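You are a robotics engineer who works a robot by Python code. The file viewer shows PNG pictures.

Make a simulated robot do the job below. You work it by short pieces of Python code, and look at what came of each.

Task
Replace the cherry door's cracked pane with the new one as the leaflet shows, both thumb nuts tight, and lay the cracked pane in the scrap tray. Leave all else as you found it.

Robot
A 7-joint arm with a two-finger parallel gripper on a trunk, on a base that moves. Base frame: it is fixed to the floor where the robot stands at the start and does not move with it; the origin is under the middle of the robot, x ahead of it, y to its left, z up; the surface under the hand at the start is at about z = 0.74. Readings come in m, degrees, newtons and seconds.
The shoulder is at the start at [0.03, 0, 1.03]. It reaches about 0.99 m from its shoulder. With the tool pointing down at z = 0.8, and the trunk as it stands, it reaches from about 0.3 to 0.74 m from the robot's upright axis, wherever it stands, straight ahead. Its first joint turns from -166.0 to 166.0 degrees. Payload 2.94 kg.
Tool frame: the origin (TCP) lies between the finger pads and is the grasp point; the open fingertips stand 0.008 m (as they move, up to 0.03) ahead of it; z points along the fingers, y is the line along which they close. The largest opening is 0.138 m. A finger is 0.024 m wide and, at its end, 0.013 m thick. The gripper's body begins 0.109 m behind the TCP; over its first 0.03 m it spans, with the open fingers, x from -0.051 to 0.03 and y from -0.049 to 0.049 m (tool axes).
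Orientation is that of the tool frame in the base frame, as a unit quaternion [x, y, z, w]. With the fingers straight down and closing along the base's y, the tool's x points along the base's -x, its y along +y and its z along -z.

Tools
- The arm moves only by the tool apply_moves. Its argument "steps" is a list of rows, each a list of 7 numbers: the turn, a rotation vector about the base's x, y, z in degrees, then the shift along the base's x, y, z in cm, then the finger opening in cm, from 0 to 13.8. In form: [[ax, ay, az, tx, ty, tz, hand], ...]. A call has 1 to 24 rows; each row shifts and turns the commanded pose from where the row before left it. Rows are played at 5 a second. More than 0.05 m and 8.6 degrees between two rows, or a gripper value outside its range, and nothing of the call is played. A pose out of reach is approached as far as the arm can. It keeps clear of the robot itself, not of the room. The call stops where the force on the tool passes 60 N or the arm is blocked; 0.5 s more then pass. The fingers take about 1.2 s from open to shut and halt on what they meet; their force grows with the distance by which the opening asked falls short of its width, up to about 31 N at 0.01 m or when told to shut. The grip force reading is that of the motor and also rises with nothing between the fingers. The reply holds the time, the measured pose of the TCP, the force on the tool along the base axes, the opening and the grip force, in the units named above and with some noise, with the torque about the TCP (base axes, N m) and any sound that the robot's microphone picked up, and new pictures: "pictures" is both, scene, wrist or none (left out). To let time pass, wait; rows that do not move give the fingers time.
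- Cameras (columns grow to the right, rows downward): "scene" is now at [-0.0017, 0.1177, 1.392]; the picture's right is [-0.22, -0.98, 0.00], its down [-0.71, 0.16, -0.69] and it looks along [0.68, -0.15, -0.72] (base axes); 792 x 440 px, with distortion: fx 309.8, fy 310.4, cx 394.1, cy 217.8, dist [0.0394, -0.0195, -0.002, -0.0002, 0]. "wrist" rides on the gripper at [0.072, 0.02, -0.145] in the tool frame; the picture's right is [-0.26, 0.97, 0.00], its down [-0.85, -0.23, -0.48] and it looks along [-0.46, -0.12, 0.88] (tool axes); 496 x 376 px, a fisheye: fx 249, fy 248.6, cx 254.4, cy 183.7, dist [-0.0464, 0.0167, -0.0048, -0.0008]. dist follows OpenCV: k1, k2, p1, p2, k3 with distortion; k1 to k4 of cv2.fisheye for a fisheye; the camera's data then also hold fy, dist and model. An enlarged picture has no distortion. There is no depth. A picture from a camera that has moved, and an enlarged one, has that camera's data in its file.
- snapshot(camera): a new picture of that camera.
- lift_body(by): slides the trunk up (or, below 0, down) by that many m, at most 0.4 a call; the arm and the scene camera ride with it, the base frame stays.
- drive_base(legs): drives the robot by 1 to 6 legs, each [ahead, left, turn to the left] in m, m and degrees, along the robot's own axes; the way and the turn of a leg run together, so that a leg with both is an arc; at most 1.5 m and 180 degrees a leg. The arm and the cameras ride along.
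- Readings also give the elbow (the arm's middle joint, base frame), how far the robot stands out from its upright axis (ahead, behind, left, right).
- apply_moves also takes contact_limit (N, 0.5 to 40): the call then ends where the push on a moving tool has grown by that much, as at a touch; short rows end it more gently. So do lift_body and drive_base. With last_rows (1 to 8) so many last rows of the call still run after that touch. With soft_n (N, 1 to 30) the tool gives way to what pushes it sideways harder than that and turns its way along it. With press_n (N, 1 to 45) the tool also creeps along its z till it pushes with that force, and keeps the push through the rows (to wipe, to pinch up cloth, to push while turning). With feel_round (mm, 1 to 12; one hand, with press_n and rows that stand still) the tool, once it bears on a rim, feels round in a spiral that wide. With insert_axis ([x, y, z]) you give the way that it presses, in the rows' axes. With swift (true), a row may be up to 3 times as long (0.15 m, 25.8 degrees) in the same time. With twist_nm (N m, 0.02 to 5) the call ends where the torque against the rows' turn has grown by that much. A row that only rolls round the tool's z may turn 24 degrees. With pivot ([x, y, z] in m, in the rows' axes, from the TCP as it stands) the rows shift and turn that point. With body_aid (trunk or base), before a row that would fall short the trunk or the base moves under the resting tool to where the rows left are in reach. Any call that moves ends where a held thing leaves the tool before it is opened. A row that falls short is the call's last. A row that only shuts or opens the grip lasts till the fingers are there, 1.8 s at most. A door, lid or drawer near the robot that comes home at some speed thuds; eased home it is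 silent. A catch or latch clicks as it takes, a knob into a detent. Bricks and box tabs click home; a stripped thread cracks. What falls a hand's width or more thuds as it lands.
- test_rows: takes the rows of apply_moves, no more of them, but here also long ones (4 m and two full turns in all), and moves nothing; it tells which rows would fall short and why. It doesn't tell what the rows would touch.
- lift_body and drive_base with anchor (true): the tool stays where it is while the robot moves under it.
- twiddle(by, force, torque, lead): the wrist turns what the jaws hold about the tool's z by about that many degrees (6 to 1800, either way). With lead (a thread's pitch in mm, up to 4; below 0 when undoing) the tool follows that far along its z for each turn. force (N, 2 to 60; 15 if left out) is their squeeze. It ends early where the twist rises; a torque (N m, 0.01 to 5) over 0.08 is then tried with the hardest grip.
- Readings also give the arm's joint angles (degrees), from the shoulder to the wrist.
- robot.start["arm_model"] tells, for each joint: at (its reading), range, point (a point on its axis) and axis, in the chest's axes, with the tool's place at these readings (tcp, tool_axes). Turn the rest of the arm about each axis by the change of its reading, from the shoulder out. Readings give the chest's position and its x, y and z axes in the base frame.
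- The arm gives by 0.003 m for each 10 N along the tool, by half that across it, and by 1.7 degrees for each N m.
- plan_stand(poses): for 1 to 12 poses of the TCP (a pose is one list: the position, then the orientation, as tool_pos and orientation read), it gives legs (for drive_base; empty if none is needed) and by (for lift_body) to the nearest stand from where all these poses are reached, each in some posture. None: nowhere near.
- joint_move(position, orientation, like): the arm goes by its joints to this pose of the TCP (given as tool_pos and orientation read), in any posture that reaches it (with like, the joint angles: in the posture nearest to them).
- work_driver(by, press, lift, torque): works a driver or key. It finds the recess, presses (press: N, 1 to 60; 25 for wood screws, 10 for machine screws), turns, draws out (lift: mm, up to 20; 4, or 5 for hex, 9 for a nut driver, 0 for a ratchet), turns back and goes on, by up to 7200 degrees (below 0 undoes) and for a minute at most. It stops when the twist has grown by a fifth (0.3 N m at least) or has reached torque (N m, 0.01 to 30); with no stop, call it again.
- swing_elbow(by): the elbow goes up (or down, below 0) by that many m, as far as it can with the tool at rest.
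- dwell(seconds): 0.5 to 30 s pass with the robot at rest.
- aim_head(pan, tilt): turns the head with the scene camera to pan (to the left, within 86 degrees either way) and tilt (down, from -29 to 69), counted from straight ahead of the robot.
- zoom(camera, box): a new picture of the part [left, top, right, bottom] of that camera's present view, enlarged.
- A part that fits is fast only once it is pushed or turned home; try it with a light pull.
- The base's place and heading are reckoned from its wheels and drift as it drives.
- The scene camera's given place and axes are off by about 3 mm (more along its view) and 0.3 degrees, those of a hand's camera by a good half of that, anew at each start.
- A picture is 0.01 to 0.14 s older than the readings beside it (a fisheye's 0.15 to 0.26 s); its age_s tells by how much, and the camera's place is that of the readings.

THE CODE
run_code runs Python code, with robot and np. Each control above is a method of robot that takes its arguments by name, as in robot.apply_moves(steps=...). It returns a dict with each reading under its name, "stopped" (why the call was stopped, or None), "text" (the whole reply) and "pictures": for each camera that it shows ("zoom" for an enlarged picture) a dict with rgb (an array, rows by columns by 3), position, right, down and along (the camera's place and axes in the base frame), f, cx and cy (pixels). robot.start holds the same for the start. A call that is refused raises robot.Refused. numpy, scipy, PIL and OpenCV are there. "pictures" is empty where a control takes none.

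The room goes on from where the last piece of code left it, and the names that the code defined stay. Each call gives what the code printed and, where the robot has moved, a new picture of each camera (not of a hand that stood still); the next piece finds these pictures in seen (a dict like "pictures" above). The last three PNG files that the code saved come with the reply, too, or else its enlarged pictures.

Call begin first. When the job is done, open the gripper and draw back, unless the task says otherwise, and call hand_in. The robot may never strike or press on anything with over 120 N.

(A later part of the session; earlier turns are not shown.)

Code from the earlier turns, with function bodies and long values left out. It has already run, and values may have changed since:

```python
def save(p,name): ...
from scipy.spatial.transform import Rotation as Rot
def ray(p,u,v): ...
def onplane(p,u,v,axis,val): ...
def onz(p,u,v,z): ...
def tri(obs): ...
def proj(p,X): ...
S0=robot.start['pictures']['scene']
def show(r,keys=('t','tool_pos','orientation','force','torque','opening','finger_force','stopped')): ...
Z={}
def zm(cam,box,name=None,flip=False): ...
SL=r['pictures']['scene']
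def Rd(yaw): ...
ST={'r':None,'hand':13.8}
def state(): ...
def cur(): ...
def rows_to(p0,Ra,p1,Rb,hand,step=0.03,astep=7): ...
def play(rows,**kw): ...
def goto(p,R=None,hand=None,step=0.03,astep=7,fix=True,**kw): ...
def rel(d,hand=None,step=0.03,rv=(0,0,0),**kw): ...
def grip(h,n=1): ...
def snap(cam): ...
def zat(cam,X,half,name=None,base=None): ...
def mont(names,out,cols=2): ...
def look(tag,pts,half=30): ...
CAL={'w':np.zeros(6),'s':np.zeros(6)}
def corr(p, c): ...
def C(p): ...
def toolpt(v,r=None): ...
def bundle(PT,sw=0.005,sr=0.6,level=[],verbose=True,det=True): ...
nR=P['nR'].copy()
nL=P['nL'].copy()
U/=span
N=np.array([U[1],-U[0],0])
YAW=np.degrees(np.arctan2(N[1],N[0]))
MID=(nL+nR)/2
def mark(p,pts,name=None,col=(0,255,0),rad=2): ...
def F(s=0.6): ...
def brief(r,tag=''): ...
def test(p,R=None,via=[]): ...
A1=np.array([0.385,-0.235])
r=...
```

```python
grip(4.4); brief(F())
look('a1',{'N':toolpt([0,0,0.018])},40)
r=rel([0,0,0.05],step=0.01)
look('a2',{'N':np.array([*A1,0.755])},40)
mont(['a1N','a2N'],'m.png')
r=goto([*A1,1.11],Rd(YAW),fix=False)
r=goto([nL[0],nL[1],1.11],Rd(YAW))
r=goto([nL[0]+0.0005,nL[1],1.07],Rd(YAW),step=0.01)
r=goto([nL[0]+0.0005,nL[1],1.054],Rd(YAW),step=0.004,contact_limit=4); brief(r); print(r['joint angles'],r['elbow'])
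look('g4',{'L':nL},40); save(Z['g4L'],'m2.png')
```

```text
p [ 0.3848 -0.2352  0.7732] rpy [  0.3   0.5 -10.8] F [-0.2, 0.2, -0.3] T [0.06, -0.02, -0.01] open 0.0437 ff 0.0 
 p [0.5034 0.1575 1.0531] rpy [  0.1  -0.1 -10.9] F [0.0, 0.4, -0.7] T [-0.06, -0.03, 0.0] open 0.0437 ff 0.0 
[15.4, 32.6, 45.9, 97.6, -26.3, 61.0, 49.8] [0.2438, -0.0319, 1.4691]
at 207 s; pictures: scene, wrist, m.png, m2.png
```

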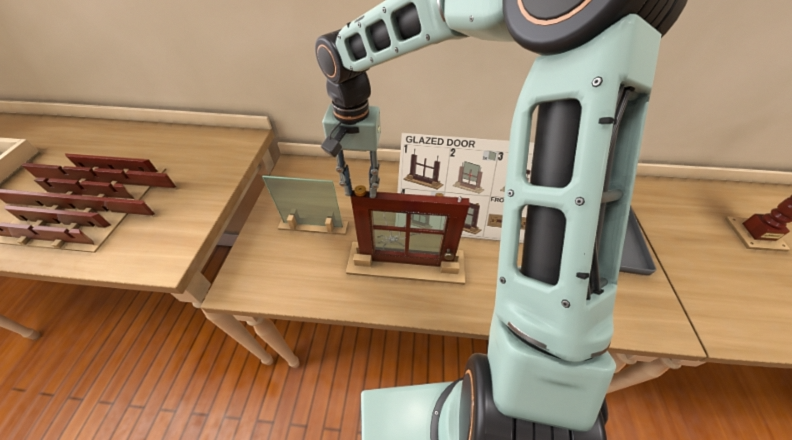

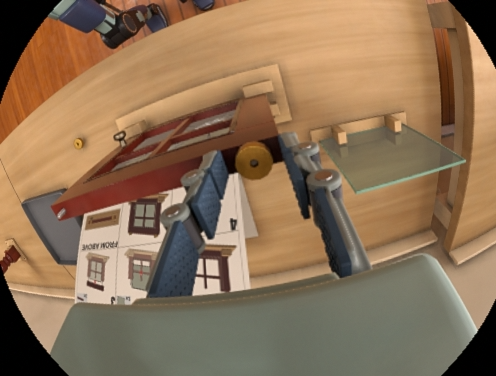

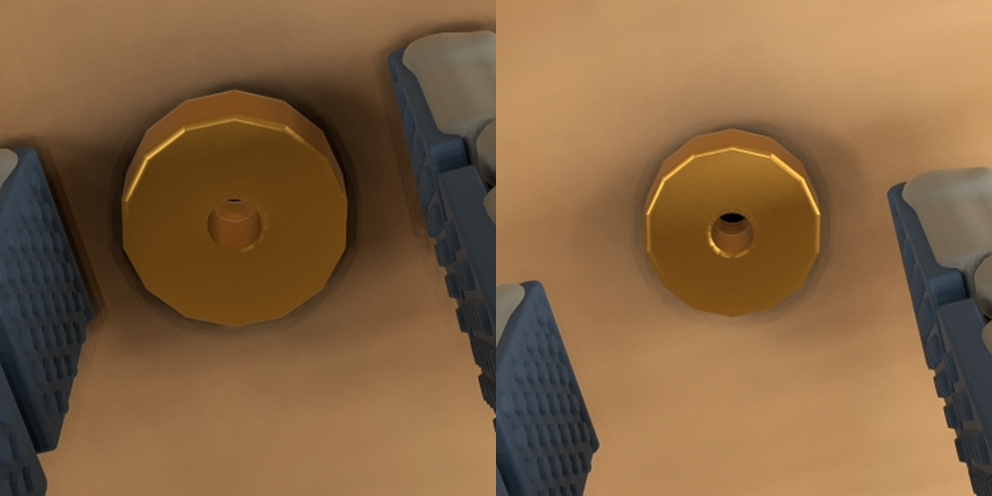

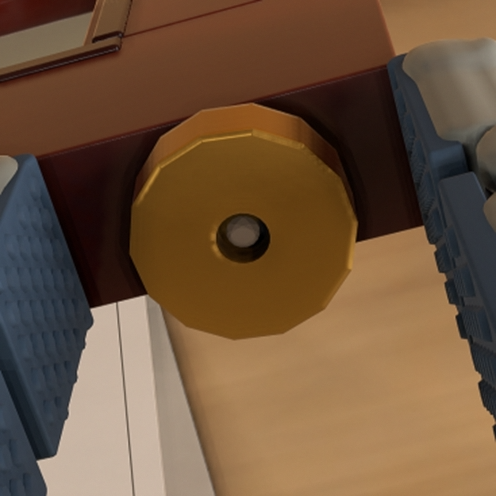

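```python
# fixed mount (mean of the views), so that hand-frame measures are free of the readings' noise
ws=[Z[n] for n in ('c0','c1','c2','d0','d1','d2','g0','g1','g2','g3','h0','a1','a2','g4')]
Mpos=np.mean([Rot.from_quat(p['q']).inv().apply(p['position']-p['tcp']) for p in ws],0)
MR=Rot.concatenate([Rot.from_quat(p['q']).inv()*Rot.from_matrix(np.stack([p['right'],p['down'],p['along']],1)) for p in ws]).mean()
print(Mpos,MR.as_matrix().T)
def T(p):
    if isinstance(p,str): p=Z[p]
    q=dict(p); M=(Rot.from_rotvec(CAL['w'][3:])*MR).as_matrix()
    q['position']=Mpos+CAL['w'][:3]; q['right'],q['down'],q['along']=M[:,0],M[:,1],M[:,2]
    return q
for n,u,v in (('g0R',243,229),('g1R',246,225),('g2R',235,245),('a1N',234,225),('h0R',241,237),('g4L',243,238)):
    print(n,onz(T(n),u,v,0.018)*1000)
grip(2.2); brief(F(),'2.2')
```

```text
[ 0.0723  0.0194 -0.1451] [[-0.2613  0.9652 -0.0001]
 [-0.8489 -0.2299 -0.4759]
 [-0.4594 -0.1243  0.8795]]
g0R [-0.3814 -0.0861 18.    ]
g1R [-0.7793  0.1697 18.    ]
g2R [-1.6844  0.1016 18.    ]
a1N [-0.7345  0.245  18.    ]
h0R [-1.0793  0.1077 18.    ]
g4L [-1.8847  1.0871 18.    ]
2.2 p [0.5031 0.1591 1.0538] rpy [  0.1  -0.1 -10.8] F [1.3, 2.8, 0.3] T [0.02, -0.03, -0.02] open 0.027 ff 12.9
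at 208 s; pictures: scene, wrist
```

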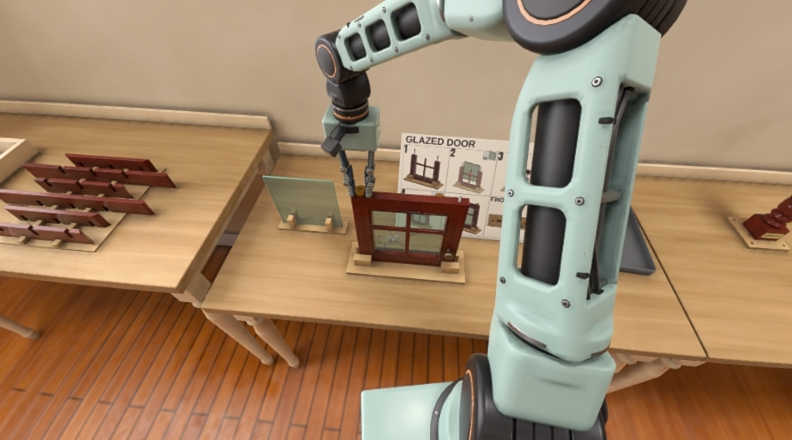

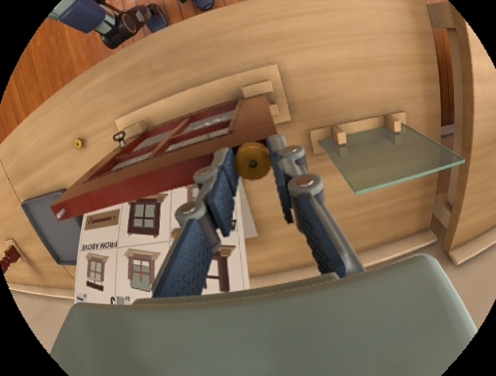

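```python
r=rel(0.0008*N+0.0007*U); brief(F())
tot=0
for k in range(3):
    r=robot.twiddle(by=-1800,force=20,lead=-1.0); ST['r']=r; print(r['text'].split('head pan')[1]); brief(r); print(r['joint angles'],r['elbow'])
    if r['stopped'] or 'stopped' in r['text']: break
ST['hand']=0.0 if r['finger_force']>5 else r['opening']*100
look('g5',{'L':nL},40); zat('scene',nL,18,'t1'); save(Z['g5L'],'m.png')
```

```text
p [0.5031 0.1591 1.0538] rpy [  0.1   0.  -10.8] F [-2.1, 1.9, 0.7] T [0.02, 0.05, -0.03] open 0.027 ff 12.7 
, tilt: [-5.0, 50.0]
fingers rolled: -1130.0
strokes: 7
 p [0.5032 0.1581 1.0557] rpy [  -0.1    0.  -140. ] F [0.0, 0.2, -0.1] T [0.05, 0.0, -0.02] open 0.0404 ff 0.1 
[25.7, 41.4, 64.2, 97.2, -40.0, 67.6, -170.9] [0.27, -0.0821, 1.4356]
, tilt: [-5.0, 50.0]
fingers rolled: -360.0
strokes: 3
stopped: it has come off its thread and is still held
 p [0.503  0.1581 1.0612] rpy [  -0.2    0.2 -139.7] F [0.4, 0.4, -1.1] T [0.02, 0.03, 0.01] open 0.0265 ff 30.5 it has come off its thread and is still held
[27.3, 43.0, 67.7, 96.7, -42.0, 69.8, -169.7] [0.2714, -0.086, 1.4309]
at 309 s; pictures: scene, wrist, t1.png, m.png
```

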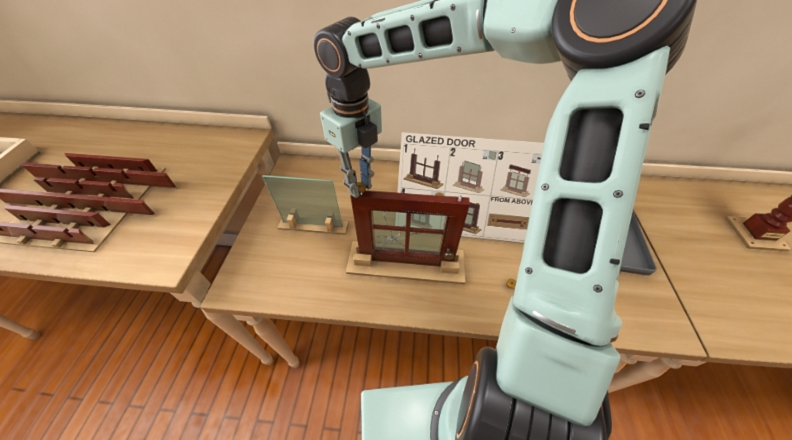

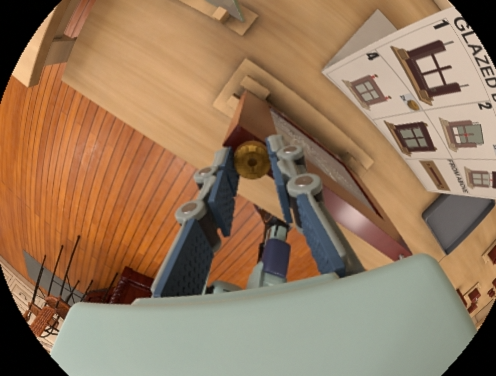

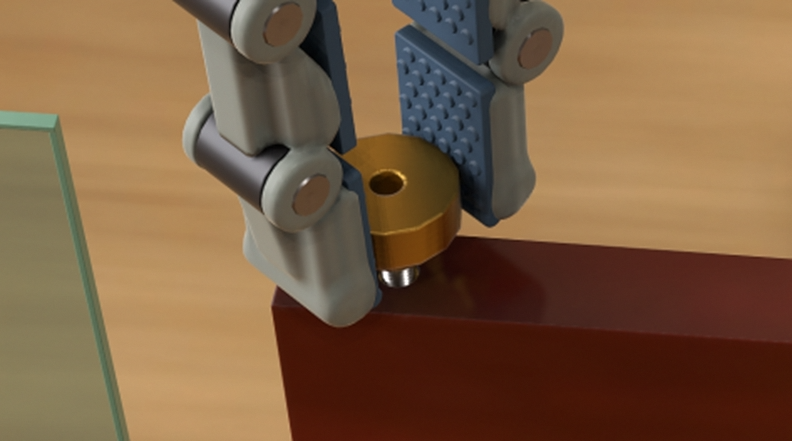

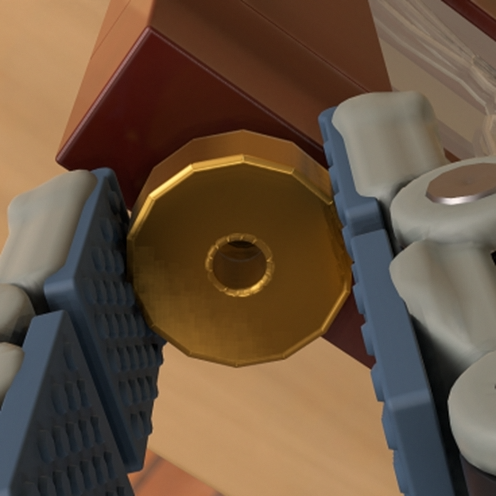

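```python
r=rel([0,0,0.012],step=0.003); brief(r)
r=rel([0,0,0.04],step=0.01); brief(r)
r=rel([0,0,0],rv=[0,0,-231]); brief(r); print(r['joint angles'])
A2=np.array([0.365,-0.315])
test([*A2,0.77],Rd(YAW),via=[([*A2,1.11],Rd(YAW))])
r=goto([*A2,1.11],Rd(YAW),fix=False); brief(r)
r=goto([*A2,0.795],Rd(YAW)); brief(r)
r=rel([0,0,-0.03],step=0.002,contact_limit=2.5); brief(r)
look('a3',{'N':toolpt([0,0,0.018])},40); save(Z['a3N'],'m.png')
```

```text
p [0.5032 0.1586 1.0736] rpy [  -0.2    0.2 -139.7] F [0.0, -0.1, 0.5] T [0.0, 0.04, -0.01] open 0.0265 ff 30.9 
 p [0.5033 0.1582 1.115 ] rpy [  -0.2    0.2 -139.7] F [-0.2, 0.1, -0.4] T [0.0, 0.03, 0.0] open 0.0265 ff 30.5 
 p [0.5036 0.1569 1.1159] rpy [ -0.    0.1 -10.7] F [0.1, 0.0, -0.3] T [0.01, -0.02, 0.02] open 0.0265 ff 30.7 
[0.5, 23.3, 24.9, 92.2, -10.4, 66.9, 37.5]
every row is in reach
 p [ 0.3624 -0.3138  1.1079] rpy [  0.1   0.2 -10.6] F [0.5, 0.4, -0.4] T [-0.05, -0.02, -0.01] open 0.0265 ff 30.6 
 p [ 0.3647 -0.3156  0.7974] rpy [  0.1   0.2 -10.6] F [0.3, 0.0, -0.6] T [-0.03, 0.02, 0.0] open 0.0265 ff 30.8 
STOPPED stopped in row 15: the force on the tool changed by as much as was asked; the commanded pose now lies on the row's line, as far along as the tool got
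 p [ 0.3636 -0.3153  0.7716] rpy [ -0.    0.2 -10.6] F [0.6, 0.8, 0.6] T [0.02, -0.05, 0.01] open 0.0265 ff 30.5 stopped in row 15: the force on the tool changed by as much as was asked; the commanded pose now lies on the row's line, as far along as the tool got
at 329 s; pictures: scene, wrist, m.png
```

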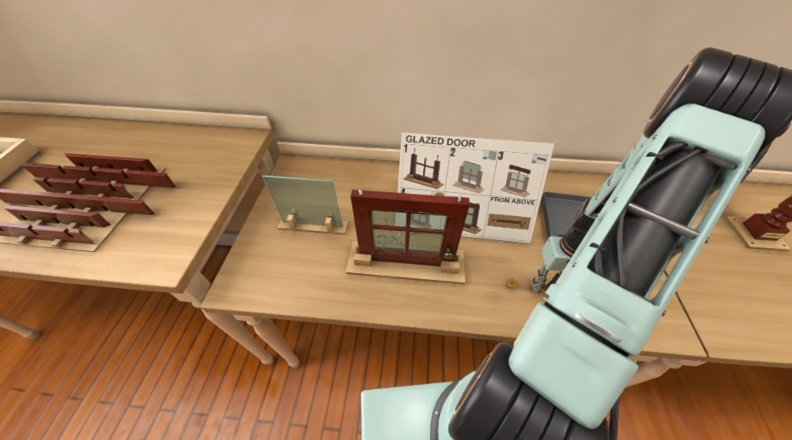

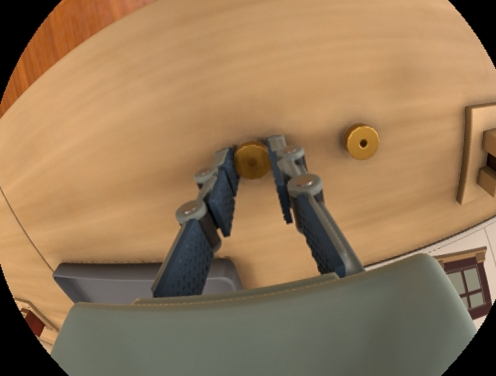

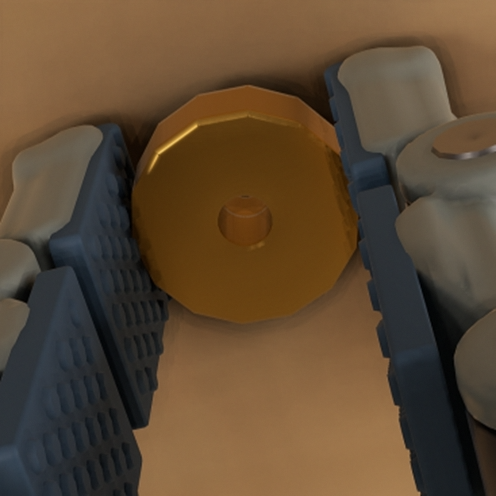

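```python
grip(4.4); r=rel([0,0,0.05],step=0.01)
r=goto([*A2,0.98],Rd(YAW),fix=False)
r=goto([0.42,-0.50,0.98],Rd(YAW),hand=13.8); brief(r)
look('tr0',{}); Z['tr0z']=zm('wrist',[110,60,410,360]); Z['tr0z']['q']=Z['tr0']['q']
r=goto([0.50,-0.56,1.08],Rd(YAW)); brief(r)
look('tr1',{}); Z['tr1z']=zm('wrist',[130,40,390,300]); Z['tr1z']['q']=Z['tr1']['q']
mont(['tr0z','tr1z'],'m.png')
```

```text
p [ 0.4196 -0.5003  0.9817] rpy [ -0.5   0.1 -10.9] F [-0.2, 0.3, 0.3] T [-0.01, 0.0, 0.0] open 0.138 ff 0.1 
WARN off by 0.047511367060946705 0.27679937461590004 t: 337.4
tool_pos: [0.4728, -0.5393, 1.047]
orientation: [0.095, 0.995, 0.002, 0.0]
force: [0.6, 0.3, 0.3]
torque: [-0.03, 0.0, 0.02]
opening: 0.138
finger_force: 0.0
joint angles: [51.0, 72.9, 2.5, 11.5, -2.3, 95.8, -39.5]
elbow: [0.2554, -0.277, 1.2504]
out of reach, approached as far as the arm can: row 4 (row 4: the arm is stretched; short by 0.019 m and 0.0 degrees)
joints allow a turn about the tool's z of: [210.0, -130.0]
trunk travel left (down, up): [-0.396, 0.057]
robot x, y, heading: [0.0011, 0.002, -0.0]
stands out: [0.525, 0.283, 0.283, 0.633]
chest position: [0.0006, -0.0003, 1.1766]
chest axes: [[1.0, 0.0, 0.0001], [0.0, 1.0, -0.0002], [-0.0001, 0.0002, 1.0]]
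head pan, tilt: [-5.0, 50.0]
 p [ 0.4728 -0.5393  1.047 ] rpy [  0.2   0.  -10.9] F [0.6, 0.3, 0.3] T [-0.03, 0.0, 0.02] open 0.138 ff 0.0
at 338 s; pictures: scene, wrist, m.png
```

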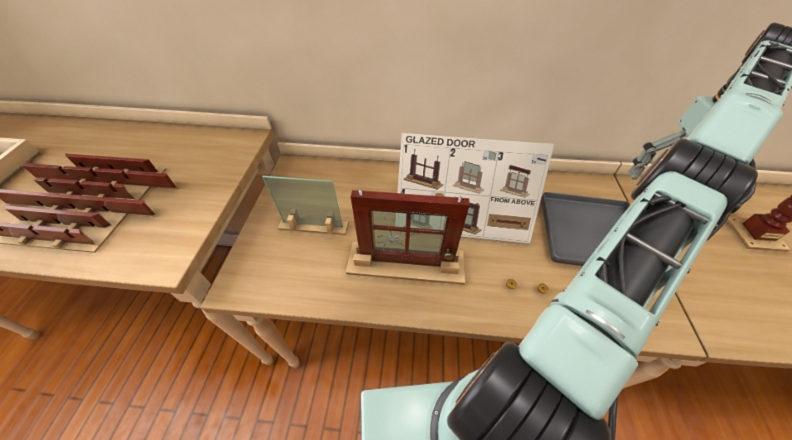

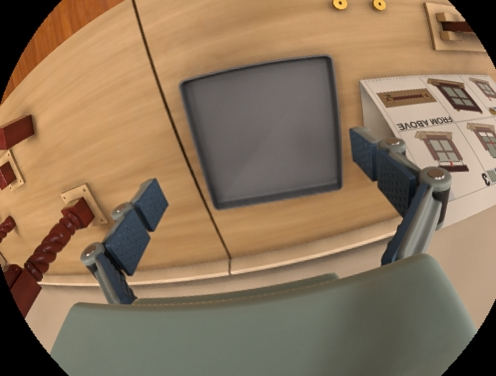

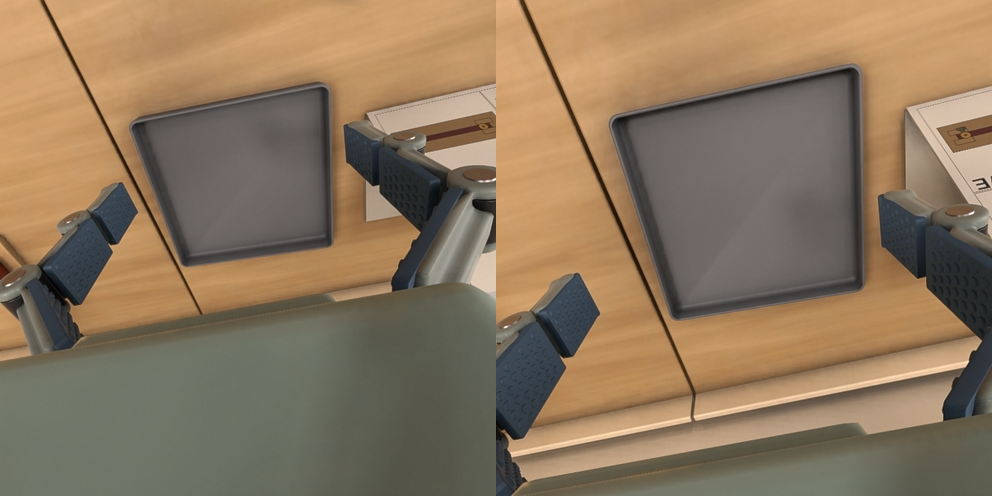

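```python
TR={}
for k,a,b in (('FR',(130,122),(113,118)),('FL',(328,83),(364,65)),('BL',(331,246),(367,290)),('BR',(184,266),(178,320))):
    TR[k],e=tri([(C('tr0z'),*a),(C('tr1z'),*b)]); print(k,TR[k],e, onz(C('tr1z'),*b,0.762))
r=goto([0.42,-0.45,1.08],Rd(YAW),fix=False); brief(r)
r=goto([0.42,-0.30,1.14],Rd(YAW),fix=False); brief(r)
r=goto([MID[0],MID[1],1.12],Rd(YAW+90),hand=5.0); brief(r); print(r['joint angles'])
zat('scene',MID-[0,0,0.03],45,'t1')
```

```text
FR [ 0.3775 -0.6365  0.7643] [0.22, 0.22] [ 0.3771 -0.6374  0.762 ]
FL [ 0.4495 -0.3779  0.7578] [0.92, 0.92] [ 0.4495 -0.3783  0.762 ]
BL [ 0.7043 -0.4523  0.7651] [0.65, 0.65] [ 0.7067 -0.4513  0.762 ]
BR [ 0.6345 -0.7058  0.7643] [0.06, 0.06] [ 0.6357 -0.7069  0.762 ]
 p [ 0.4214 -0.4497  1.0808] rpy [ -0.1  -0.1 -10.4] F [-0.3, 0.2, -1.1] T [0.03, 0.04, 0.03] open 0.138 ff 0.0 
 p [ 0.4188 -0.3025  1.137 ] rpy [ -0.3   0.2 -11. ] F [0.2, 0.4, -0.1] T [0.03, -0.01, 0.02] open 0.138 ff 0.1 
 p [0.4834 0.0454 1.1189] rpy [-0.1 -0.2 79.4] F [0.7, 0.2, -0.3] T [-0.02, 0.01, 0.03] open 0.0503 ff 0.0 
[20.4, 16.9, 31.4, 101.3, -9.4, 64.2, -65.5]
at 345 s; pictures: scene, wrist, t1.png
```

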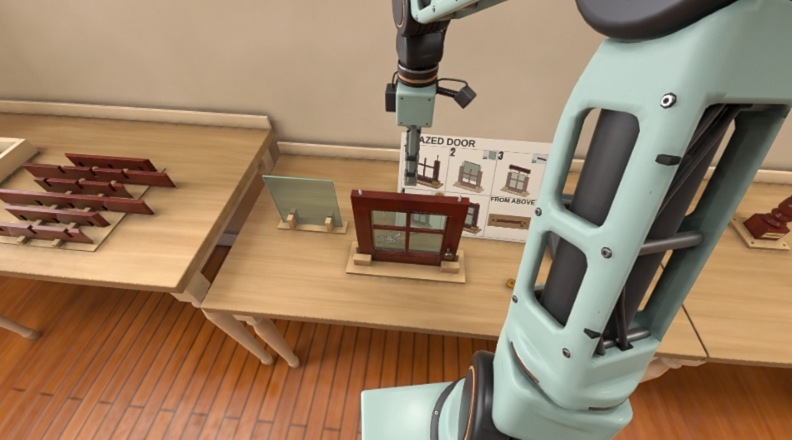

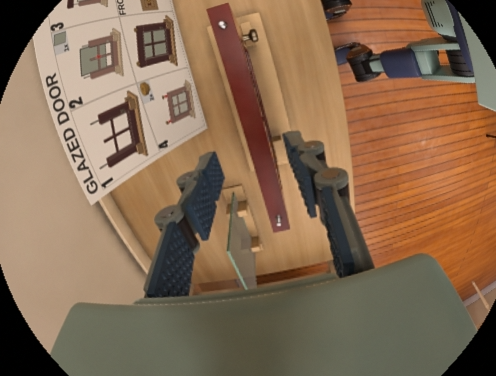

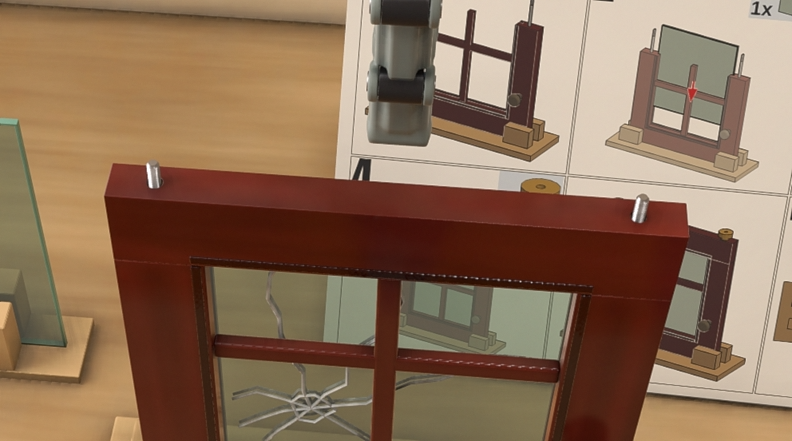

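```python
O=np.array([MID[0],MID[1],0.0])+0.0005*N
def D(X): X=np.array(X)-O; return np.array([X@U,X@N,X[2]])
def Wd(u,n,z): return O+u*U+n*N+np.array([0,0,z])
def onn(p,u,v,n):
    o,d=ray(p,u,v); t=(n-(o-O)@N)/(d@N); return o+t*d
for k,(u,v) in dict(TL=(105,197),TR=(688,237),JL=(114,260),JR=(668,299),beadL=(190,258),beadR=(592,287),innerL=(205,266),innerR=(578,293)).items():
    print(k,D(onn(C('t1'),u,v,-0.011)))
for k,(u,v) in dict(sL=(153,163),sR=(642,197)).items():
    print(k,D(onn(C('t1'),u,v,0)))
for k,(u,v) in dict(inBL=(262,290),inBR=(507,312),baseL=(265,332),baseR=(510,351)).items():
    print(k,D(onn(C('s1door'),u,v,-0.011)))
ns=look('r0',{'R':Wd(-0.1127,0,1.02),'L':Wd(0.1127,0,1.02)},22); mont(ns,'m.png')
```

```text
TL [ 0.1352 -0.011   1.019 ]
TR [-0.1352 -0.011   1.0206]
JL [ 0.1355 -0.011   0.9744]
JR [-0.1339 -0.011   0.9765]
beadL [ 0.0974 -0.011   0.9802]
beadR [-0.0971 -0.011   0.981 ]
innerL [ 0.0903 -0.011   0.9751]
innerR [-0.0911 -0.011   0.9759]
sL [0.1131 0.     1.0327]
sR [-0.1127  0.      1.0333]
inBL [ 0.0883 -0.011   0.8065]
inBR [-0.0912 -0.011   0.8045]
baseL [ 0.0886 -0.011   0.7487]
baseR [-0.0994 -0.011   0.7515]
at 345 s; pictures: scene, wrist, m.png
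```

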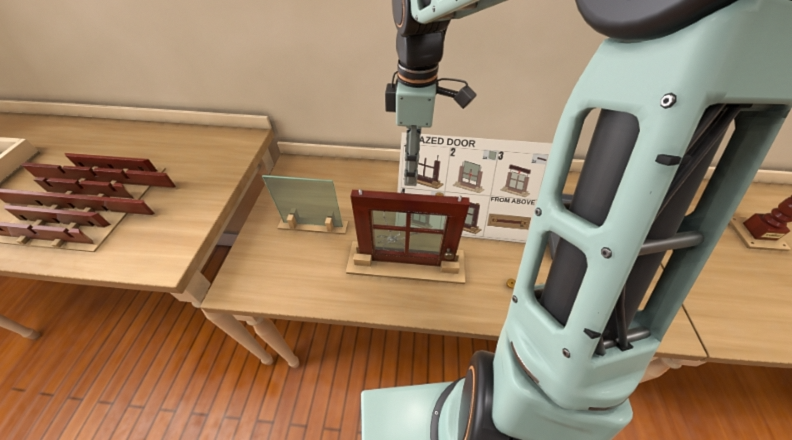

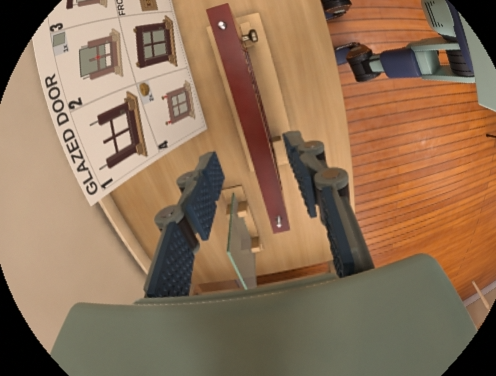

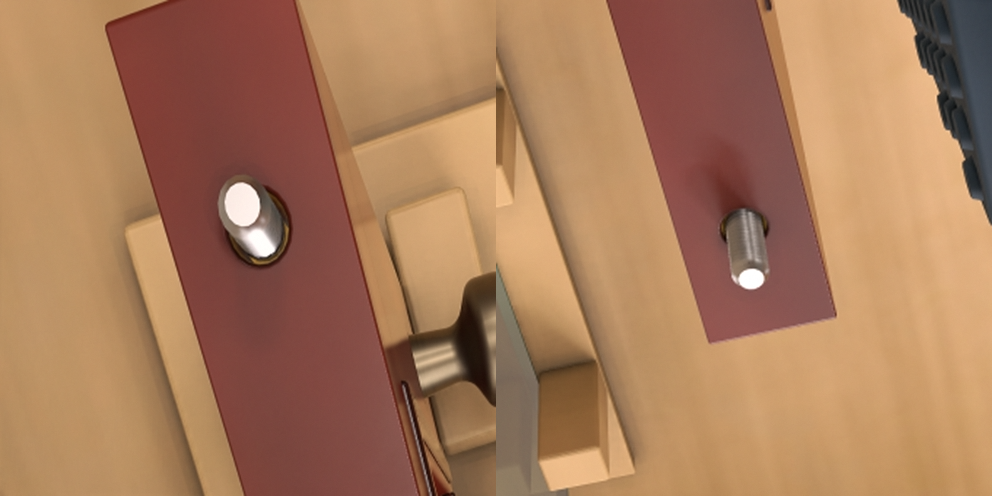

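```python
a=onz(T('r0R'),260,228,0.099); b=onz(T('r0L'),249,228,0.099); print(a,b,(a+b)/2,np.degrees(np.arctan2((a-b)[1],(a-b)[0])))
print(D(onz(C('r0R'),260,228,1.02)),D(onz(C('r0L'),249,228,1.02)))
print(D(onz(C('r0R'),242,204,1.033)),D(onz(C('r0L'),255,279,1.033)))
r=goto(Wd(0,0,1.07),Rd(YAW+90),step=0.02)
r=goto(Wd(0,0,1.018),Rd(YAW+90),step=0.005,contact_limit=4); brief(r)
ns=look('r1',{'R':Wd(-0.1127,0,1.02),'L':Wd(0.1127,0,1.02)},25); mont(ns,'m.png')
```

```text
[0.1125 0.0013 0.099 ] [-0.1125  0.0011  0.099 ] [-0.      0.0012  0.099 ] 0.03190367466374706
[-0.1134 -0.0011  1.02  ] [ 0.1112 -0.0012  1.02  ]
[-0.1136 -0.0009  1.033 ] [ 0.1114 -0.001   1.033 ]
 p [0.4841 0.0484 1.0178] rpy [ 0.  -0.3 79.3] F [0.8, -0.2, 0.4] T [0.02, -0.01, 0.01] open 0.0503 ff 0.2
at 351 s; pictures: scene, wrist, m.png
```

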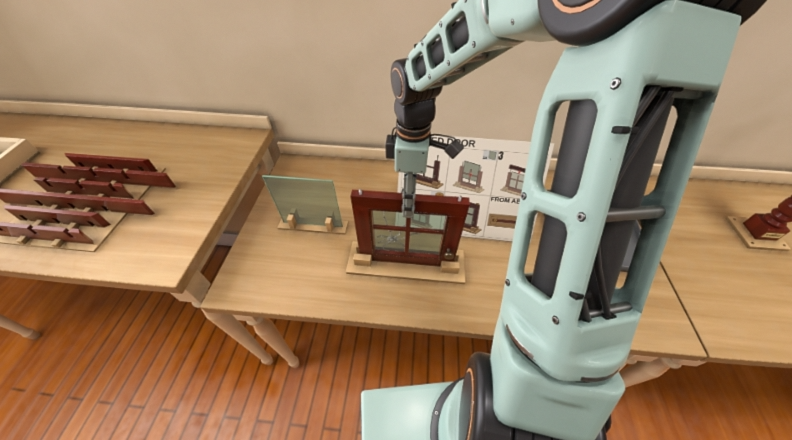

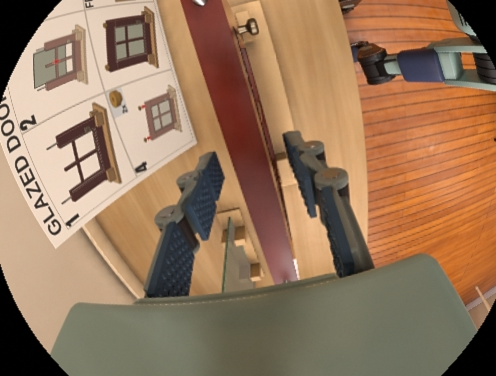

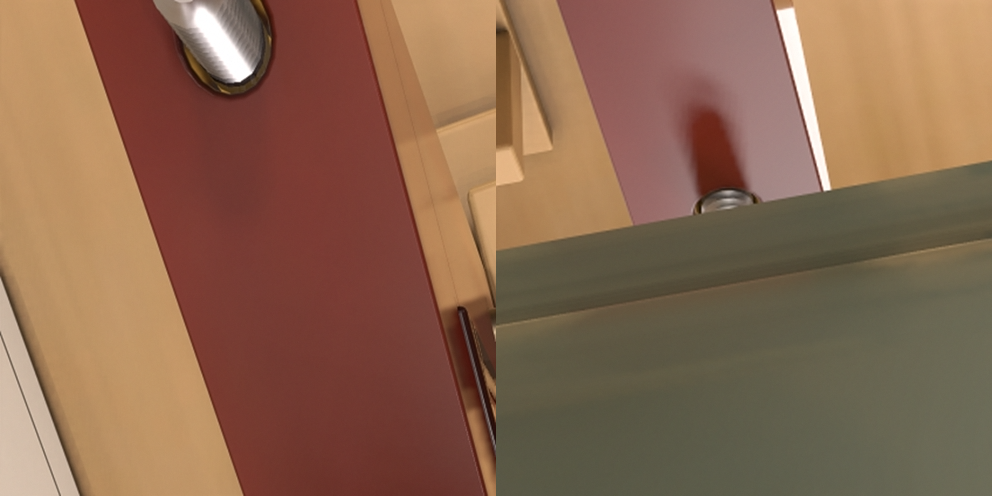

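```python
def railmid(nR_,nL_,eR,eL,z):
    a=[onz(T(nR_),*e,z) for e in eR]; b=[onz(T(nL_),*e,z) for e in eL]
    print(np.array(a)*1000,np.array(b)*1000)
railmid('r1R','r1L',[(76,0),(343,0),(243,495),(484,495)],[(61,0),(275,0),(136,222),(327,190)],-0.002)
print(onz(T('r1R'),226,48,-0.002))
```

```text
[[118.4183  -9.8616  -2.    ]
 [112.6376  11.2655  -2.    ]
 [ 82.45    -9.9583  -2.    ]
 [ 76.4667  12.      -2.    ]] [[ -75.7081   -9.5154   -2.    ]
 [ -81.4695   12.0217   -2.    ]
 [-110.7257   -9.5279   -2.    ]
 [-111.1176   12.1784   -2.    ]]
[ 0.1124  0.0009 -0.002 ]
at 351 s; pictures: none, as the robot has not moved
```

```python
r=rel(-0.001*N); grip(2.8); brief(F(),'pre')
grip(0); brief(F(1.0),'grip')
GR=ST['r']
ns=look('r2',{'R':Wd(-0.1127,0,1.02),'L':Wd(0.1127,0,1.02)},25)
r=rel([0,0,0.006],step=0.001,contact_limit=8); brief(r); brief(F(1.0))
ns+=look('r3',{'R':Wd(-0.1127,0,1.02),'L':Wd(0.1127,0,1.02)},25); mont(ns,'m.png')
zat('scene',MID-[0,0,0.03],45,'t1')
```

```text
pre p [0.4821 0.0489 1.0177] rpy [-0.  -0.4 79.3] F [-0.4, 0.1, 0.8] T [-0.02, -0.01, 0.01] open 0.0282 ff 0.1 
grip p [0.4822 0.0489 1.0177] rpy [-0.  -0.4 79.3] F [-0.1, 0.5, 0.4] T [0.02, -0.02, 0.0] open 0.0219 ff 31.0 
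 p [0.4836 0.0493 1.0241] rpy [-0.  -0.4 79.3] F [-0.1, 1.1, -1.5] T [-0.01, -0.02, 0.0] open 0.0219 ff 31.2 
 p [0.4836 0.0493 1.0238] rpy [-0.  -0.4 79.3] F [0.0, 0.6, -2.9] T [0.02, -0.02, 0.0] open 0.0219 ff 30.7
at 358 s; pictures: scene, wrist, m.png, t1.png
```

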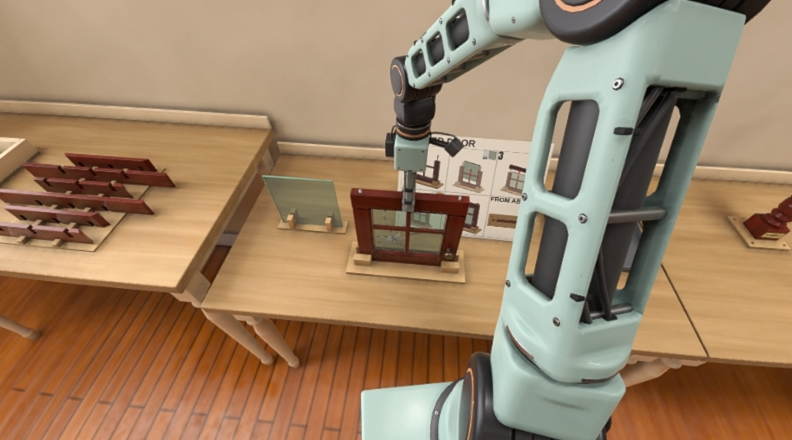

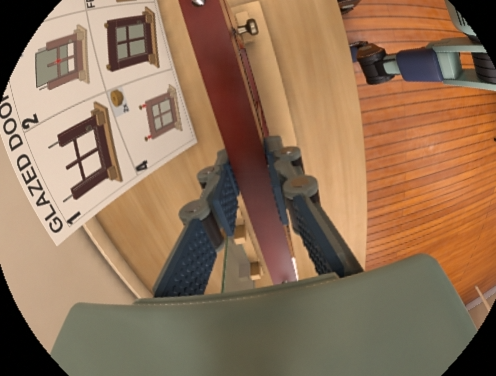

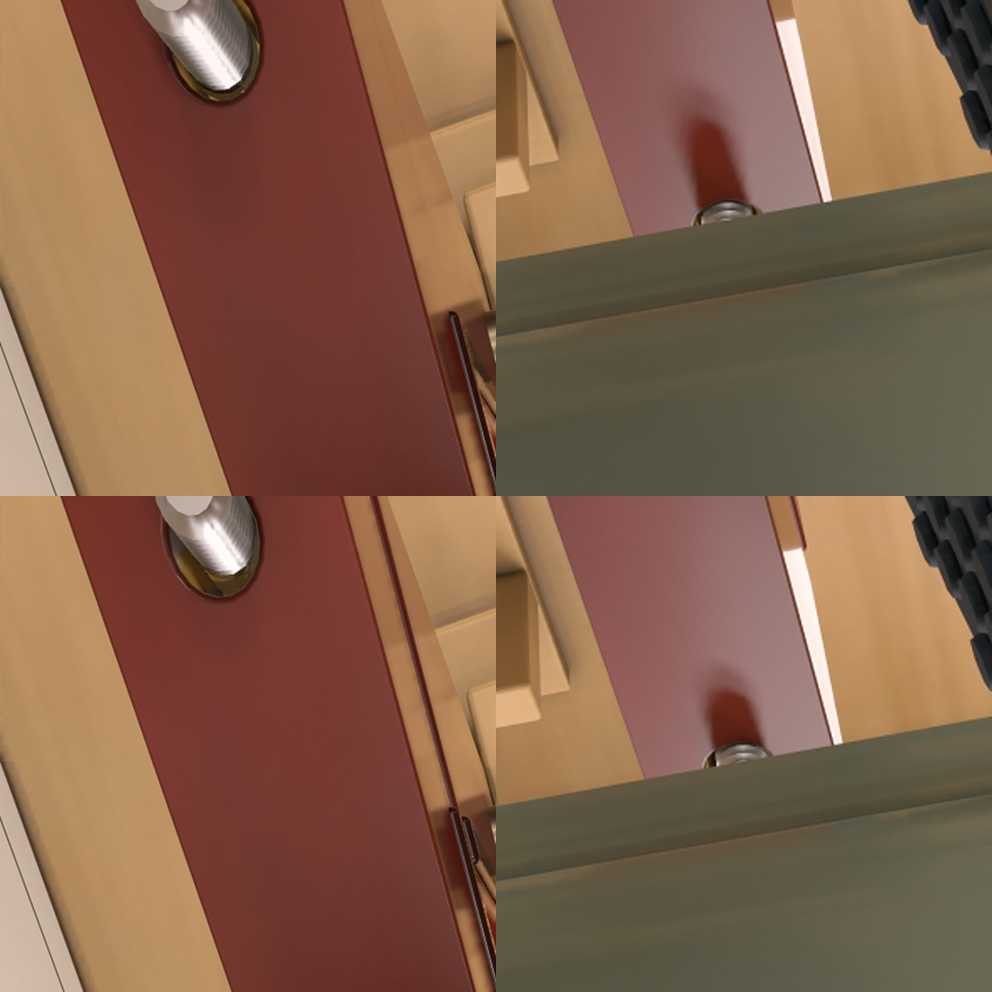

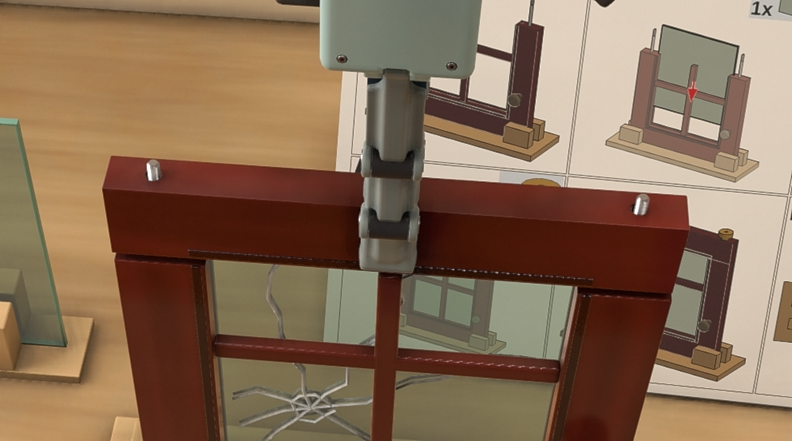

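```python
def mF(r):
    return r.get('mean force')
r=rel([0,0,0.024],step=0.003,contact_limit=6); brief(r); r=F(1.0); print(mF(r))
r=rel([0,0,0.024],step=0.003,contact_limit=6); brief(r); r=F(1.0); print(mF(r))
zat('scene',MID-[0,0,0.01],45,'rs54')
r=rel([0,0,0.012],step=0.003,contact_limit=6); brief(r); r=F(1.0); print(mF(r))
zat('scene',MID-[0,0,0.0],45,'rs66')
zat('scene',Wd(0.1127,0,1.03),12,'rs66L');zat('scene',Wd(-0.1127,0,1.03),12,'rs66R')
ns=look('r66',{'R':Wd(-0.1127,0,1.03),'L':Wd(0.1127,0,1.03)},30); mont(ns,'m.png'); mont(['rs66L','rs66R'],'m2.png'); save(Z['rs66'],'t1.png')
```

```text
p [0.483  0.0491 1.0479] rpy [-0.  -0.4 79.3] F [-0.4, 0.6, -1.6] T [-0.02, -0.01, -0.01] open 0.0219 ff 30.6 
[0.06, 0.21, -1.25]
 p [0.483  0.047  1.0709] rpy [-0.  -0.4 79.3] F [0.4, -0.1, -1.9] T [0.01, -0.01, 0.03] open 0.0219 ff 30.4 
[0.3, -0.01, -1.37]
 p [0.4832 0.0487 1.0829] rpy [-0.  -0.4 79.3] F [0.2, -0.5, -1.8] T [0.0, -0.04, 0.0] open 0.0219 ff 30.2 
[-0.23, 0.11, -1.24]
at 366 s; pictures: scene, wrist, m.png, m2.png, t1.png
```

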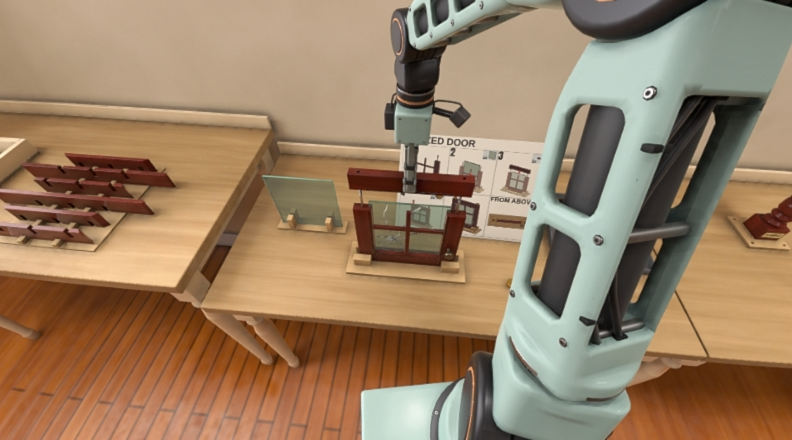

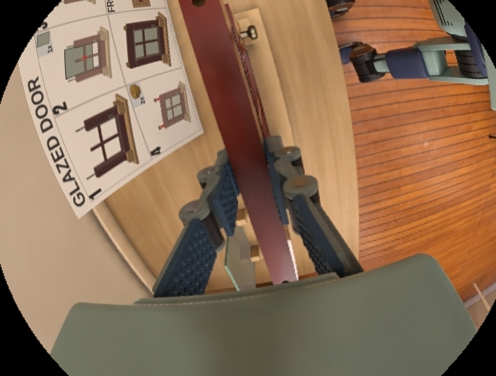

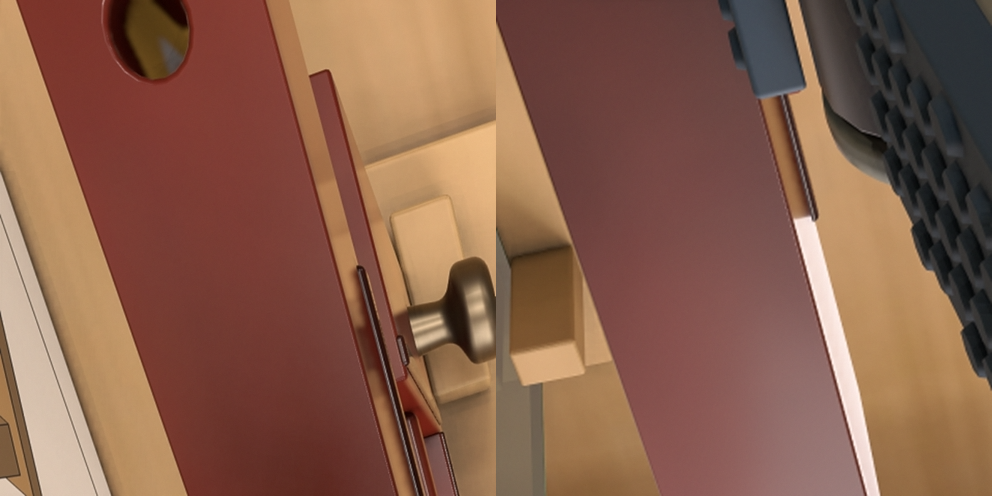

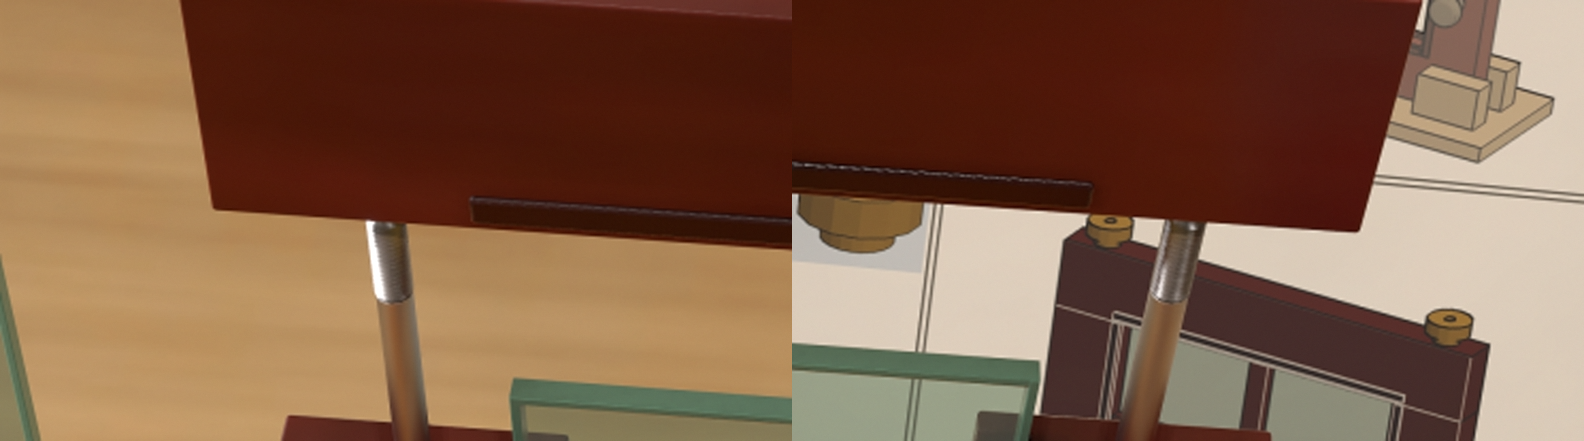

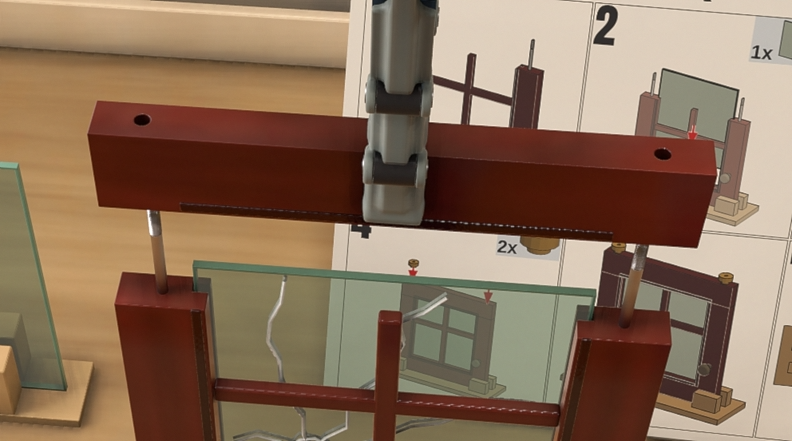

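```python
r=rel([0,0,0.035],step=0.01); brief(r)
s=zm('scene',[160,150,400,330],'left')
```

```text
p [0.4832 0.0476 1.1194] rpy [-0.  -0.4 79.3] F [0.0, 0.5, -1.2] T [-0.01, 0.01, 0.02] open 0.0219 ff 30.7
at 367 s; pictures: scene, wrist, left.png
```

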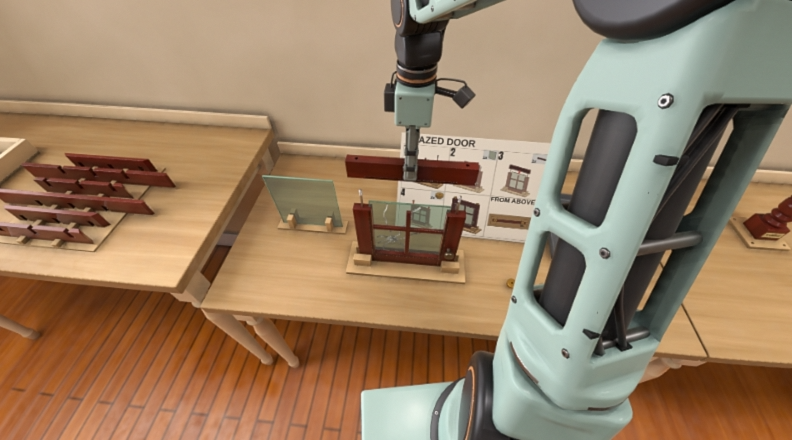

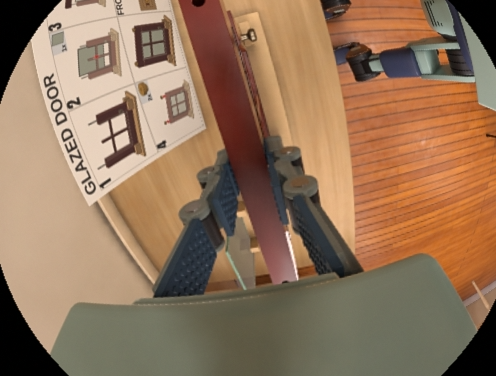

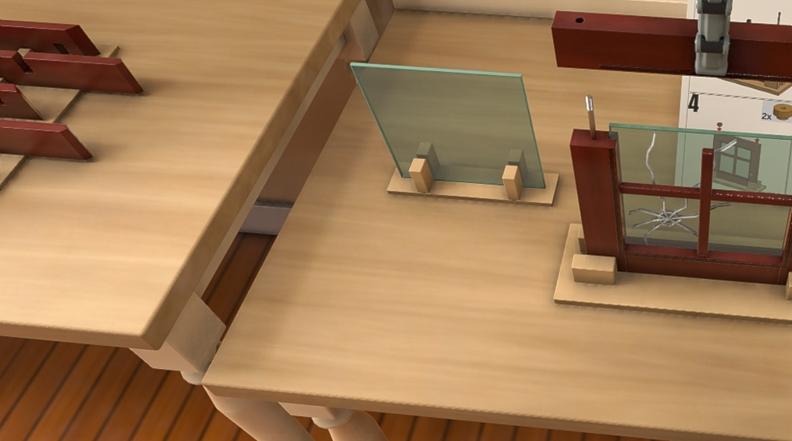

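```python
for k,(u,v,z) in dict(tFL=(203,384,.74),tF=(700,437,.74),tL=(280,232,.74),hFL=(388,194,.74),hFR=(553,207,.74),bFL=(554,303,.74),bBL=(570,224,.75)).items():
    X=onz(C('left'),u,v,z); print(k,X,D(X))
print('nb',tri([(C('left'),143,338),(C(S0),92,312)]),tri([(C('left'),143,338),(C(SL),370,243)]))
print('paneTL',tri([(C('left'),350,63),(C(SL),480,197)]),'TR',tri([(C('left'),521,74),(C(SL),543,233)]))
RP=Wd(0.335,-0.085,0.784); print(RP)
test(RP,Rd(YAW+90),via=[([RP[0],RP[1],1.12],None)])
```

```text
tFL [0.3917 0.6066 0.74  ] [ 0.5323 -0.1936  0.74  ]
tF [0.2855 0.0711 0.74  ] [-0.0136 -0.198   0.74  ]
tL [0.5917 0.5712 0.74  ] [0.5348 0.0095 0.74  ]
hFL [0.6415 0.4442 0.74  ] [0.4193 0.0822 0.74  ]
hFR [0.6009 0.2276 0.74  ] [0.1989 0.0827 0.74  ]
bFL [0.4587 0.2249 0.74  ] [ 0.1698 -0.0565  0.74  ]
bBL [0.5645 0.2047 0.75  ] [0.1697 0.0512 0.75  ]
nb (array([0.4233, 0.6491, 0.7976]), [2.53, 2.53]) (array([0.4065, 0.6341, 0.8198]), [1.7, 1.7])
paneTL (array([0.638 , 0.4195, 0.9706]), [1.54, 1.54]) TR (array([0.5936, 0.2323, 0.9861]), [2.63, 2.63])
[0.4615 0.3925 0.784 ]
every row is in reach
at 367 s; pictures: scene, wrist
```

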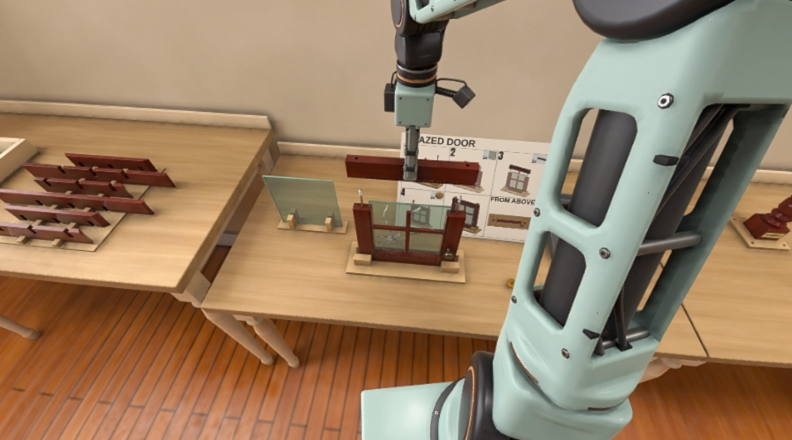

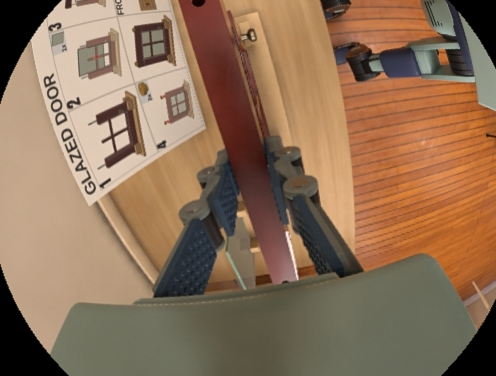

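```python
r=rel(0.34*U-0.09*N,step=0.025); brief(r)
r=rel([0,0,-0.31],step=0.02,contact_limit=None) if False else rel([0,0,-0.31],step=0.02); brief(r)
r=rel([0,0,-0.035],step=0.002,contact_limit=3); brief(r); r=F(1.0); print(mF(r)); print(r['joint angles'],r['elbow'])
zat('scene',toolpt([0,0,0.02]),45,'t1')
```

```text
p [0.4577 0.4009 1.1188] rpy [-0.1 -0.5 79.3] F [0.3, 0.9, -1.7] T [0.04, 0.0, 0.04] open 0.0219 ff 30.8 
 p [0.4589 0.3998 0.8085] rpy [-0.1 -0.7 79.5] F [0.8, 0.6, -1.7] T [0.01, 0.02, -0.03] open 0.0219 ff 30.6 
STOPPED stopped in row 16: the force on the tool changed by as much as was asked; the commanded pose now lies on the row's line, as far along as the tool got
 p [0.4576 0.3998 0.7816] rpy [-0.1 -0.2 79.4] F [0.0, 0.1, 0.6] T [-0.19, 0.02, 0.0] open 0.0219 ff 30.9 stopped in row 16: the force on the tool changed by as much as was asked; the commanded pose now lies on the row's line, as far along as the tool got
[-0.18, 0.1, 0.02]
[-28.4, 66.1, 23.4, 77.8, -32.1, 42.3, -16.2] [0.3208, 0.1724, 1.2891]
at 379 s; pictures: scene, wrist, t1.png
```

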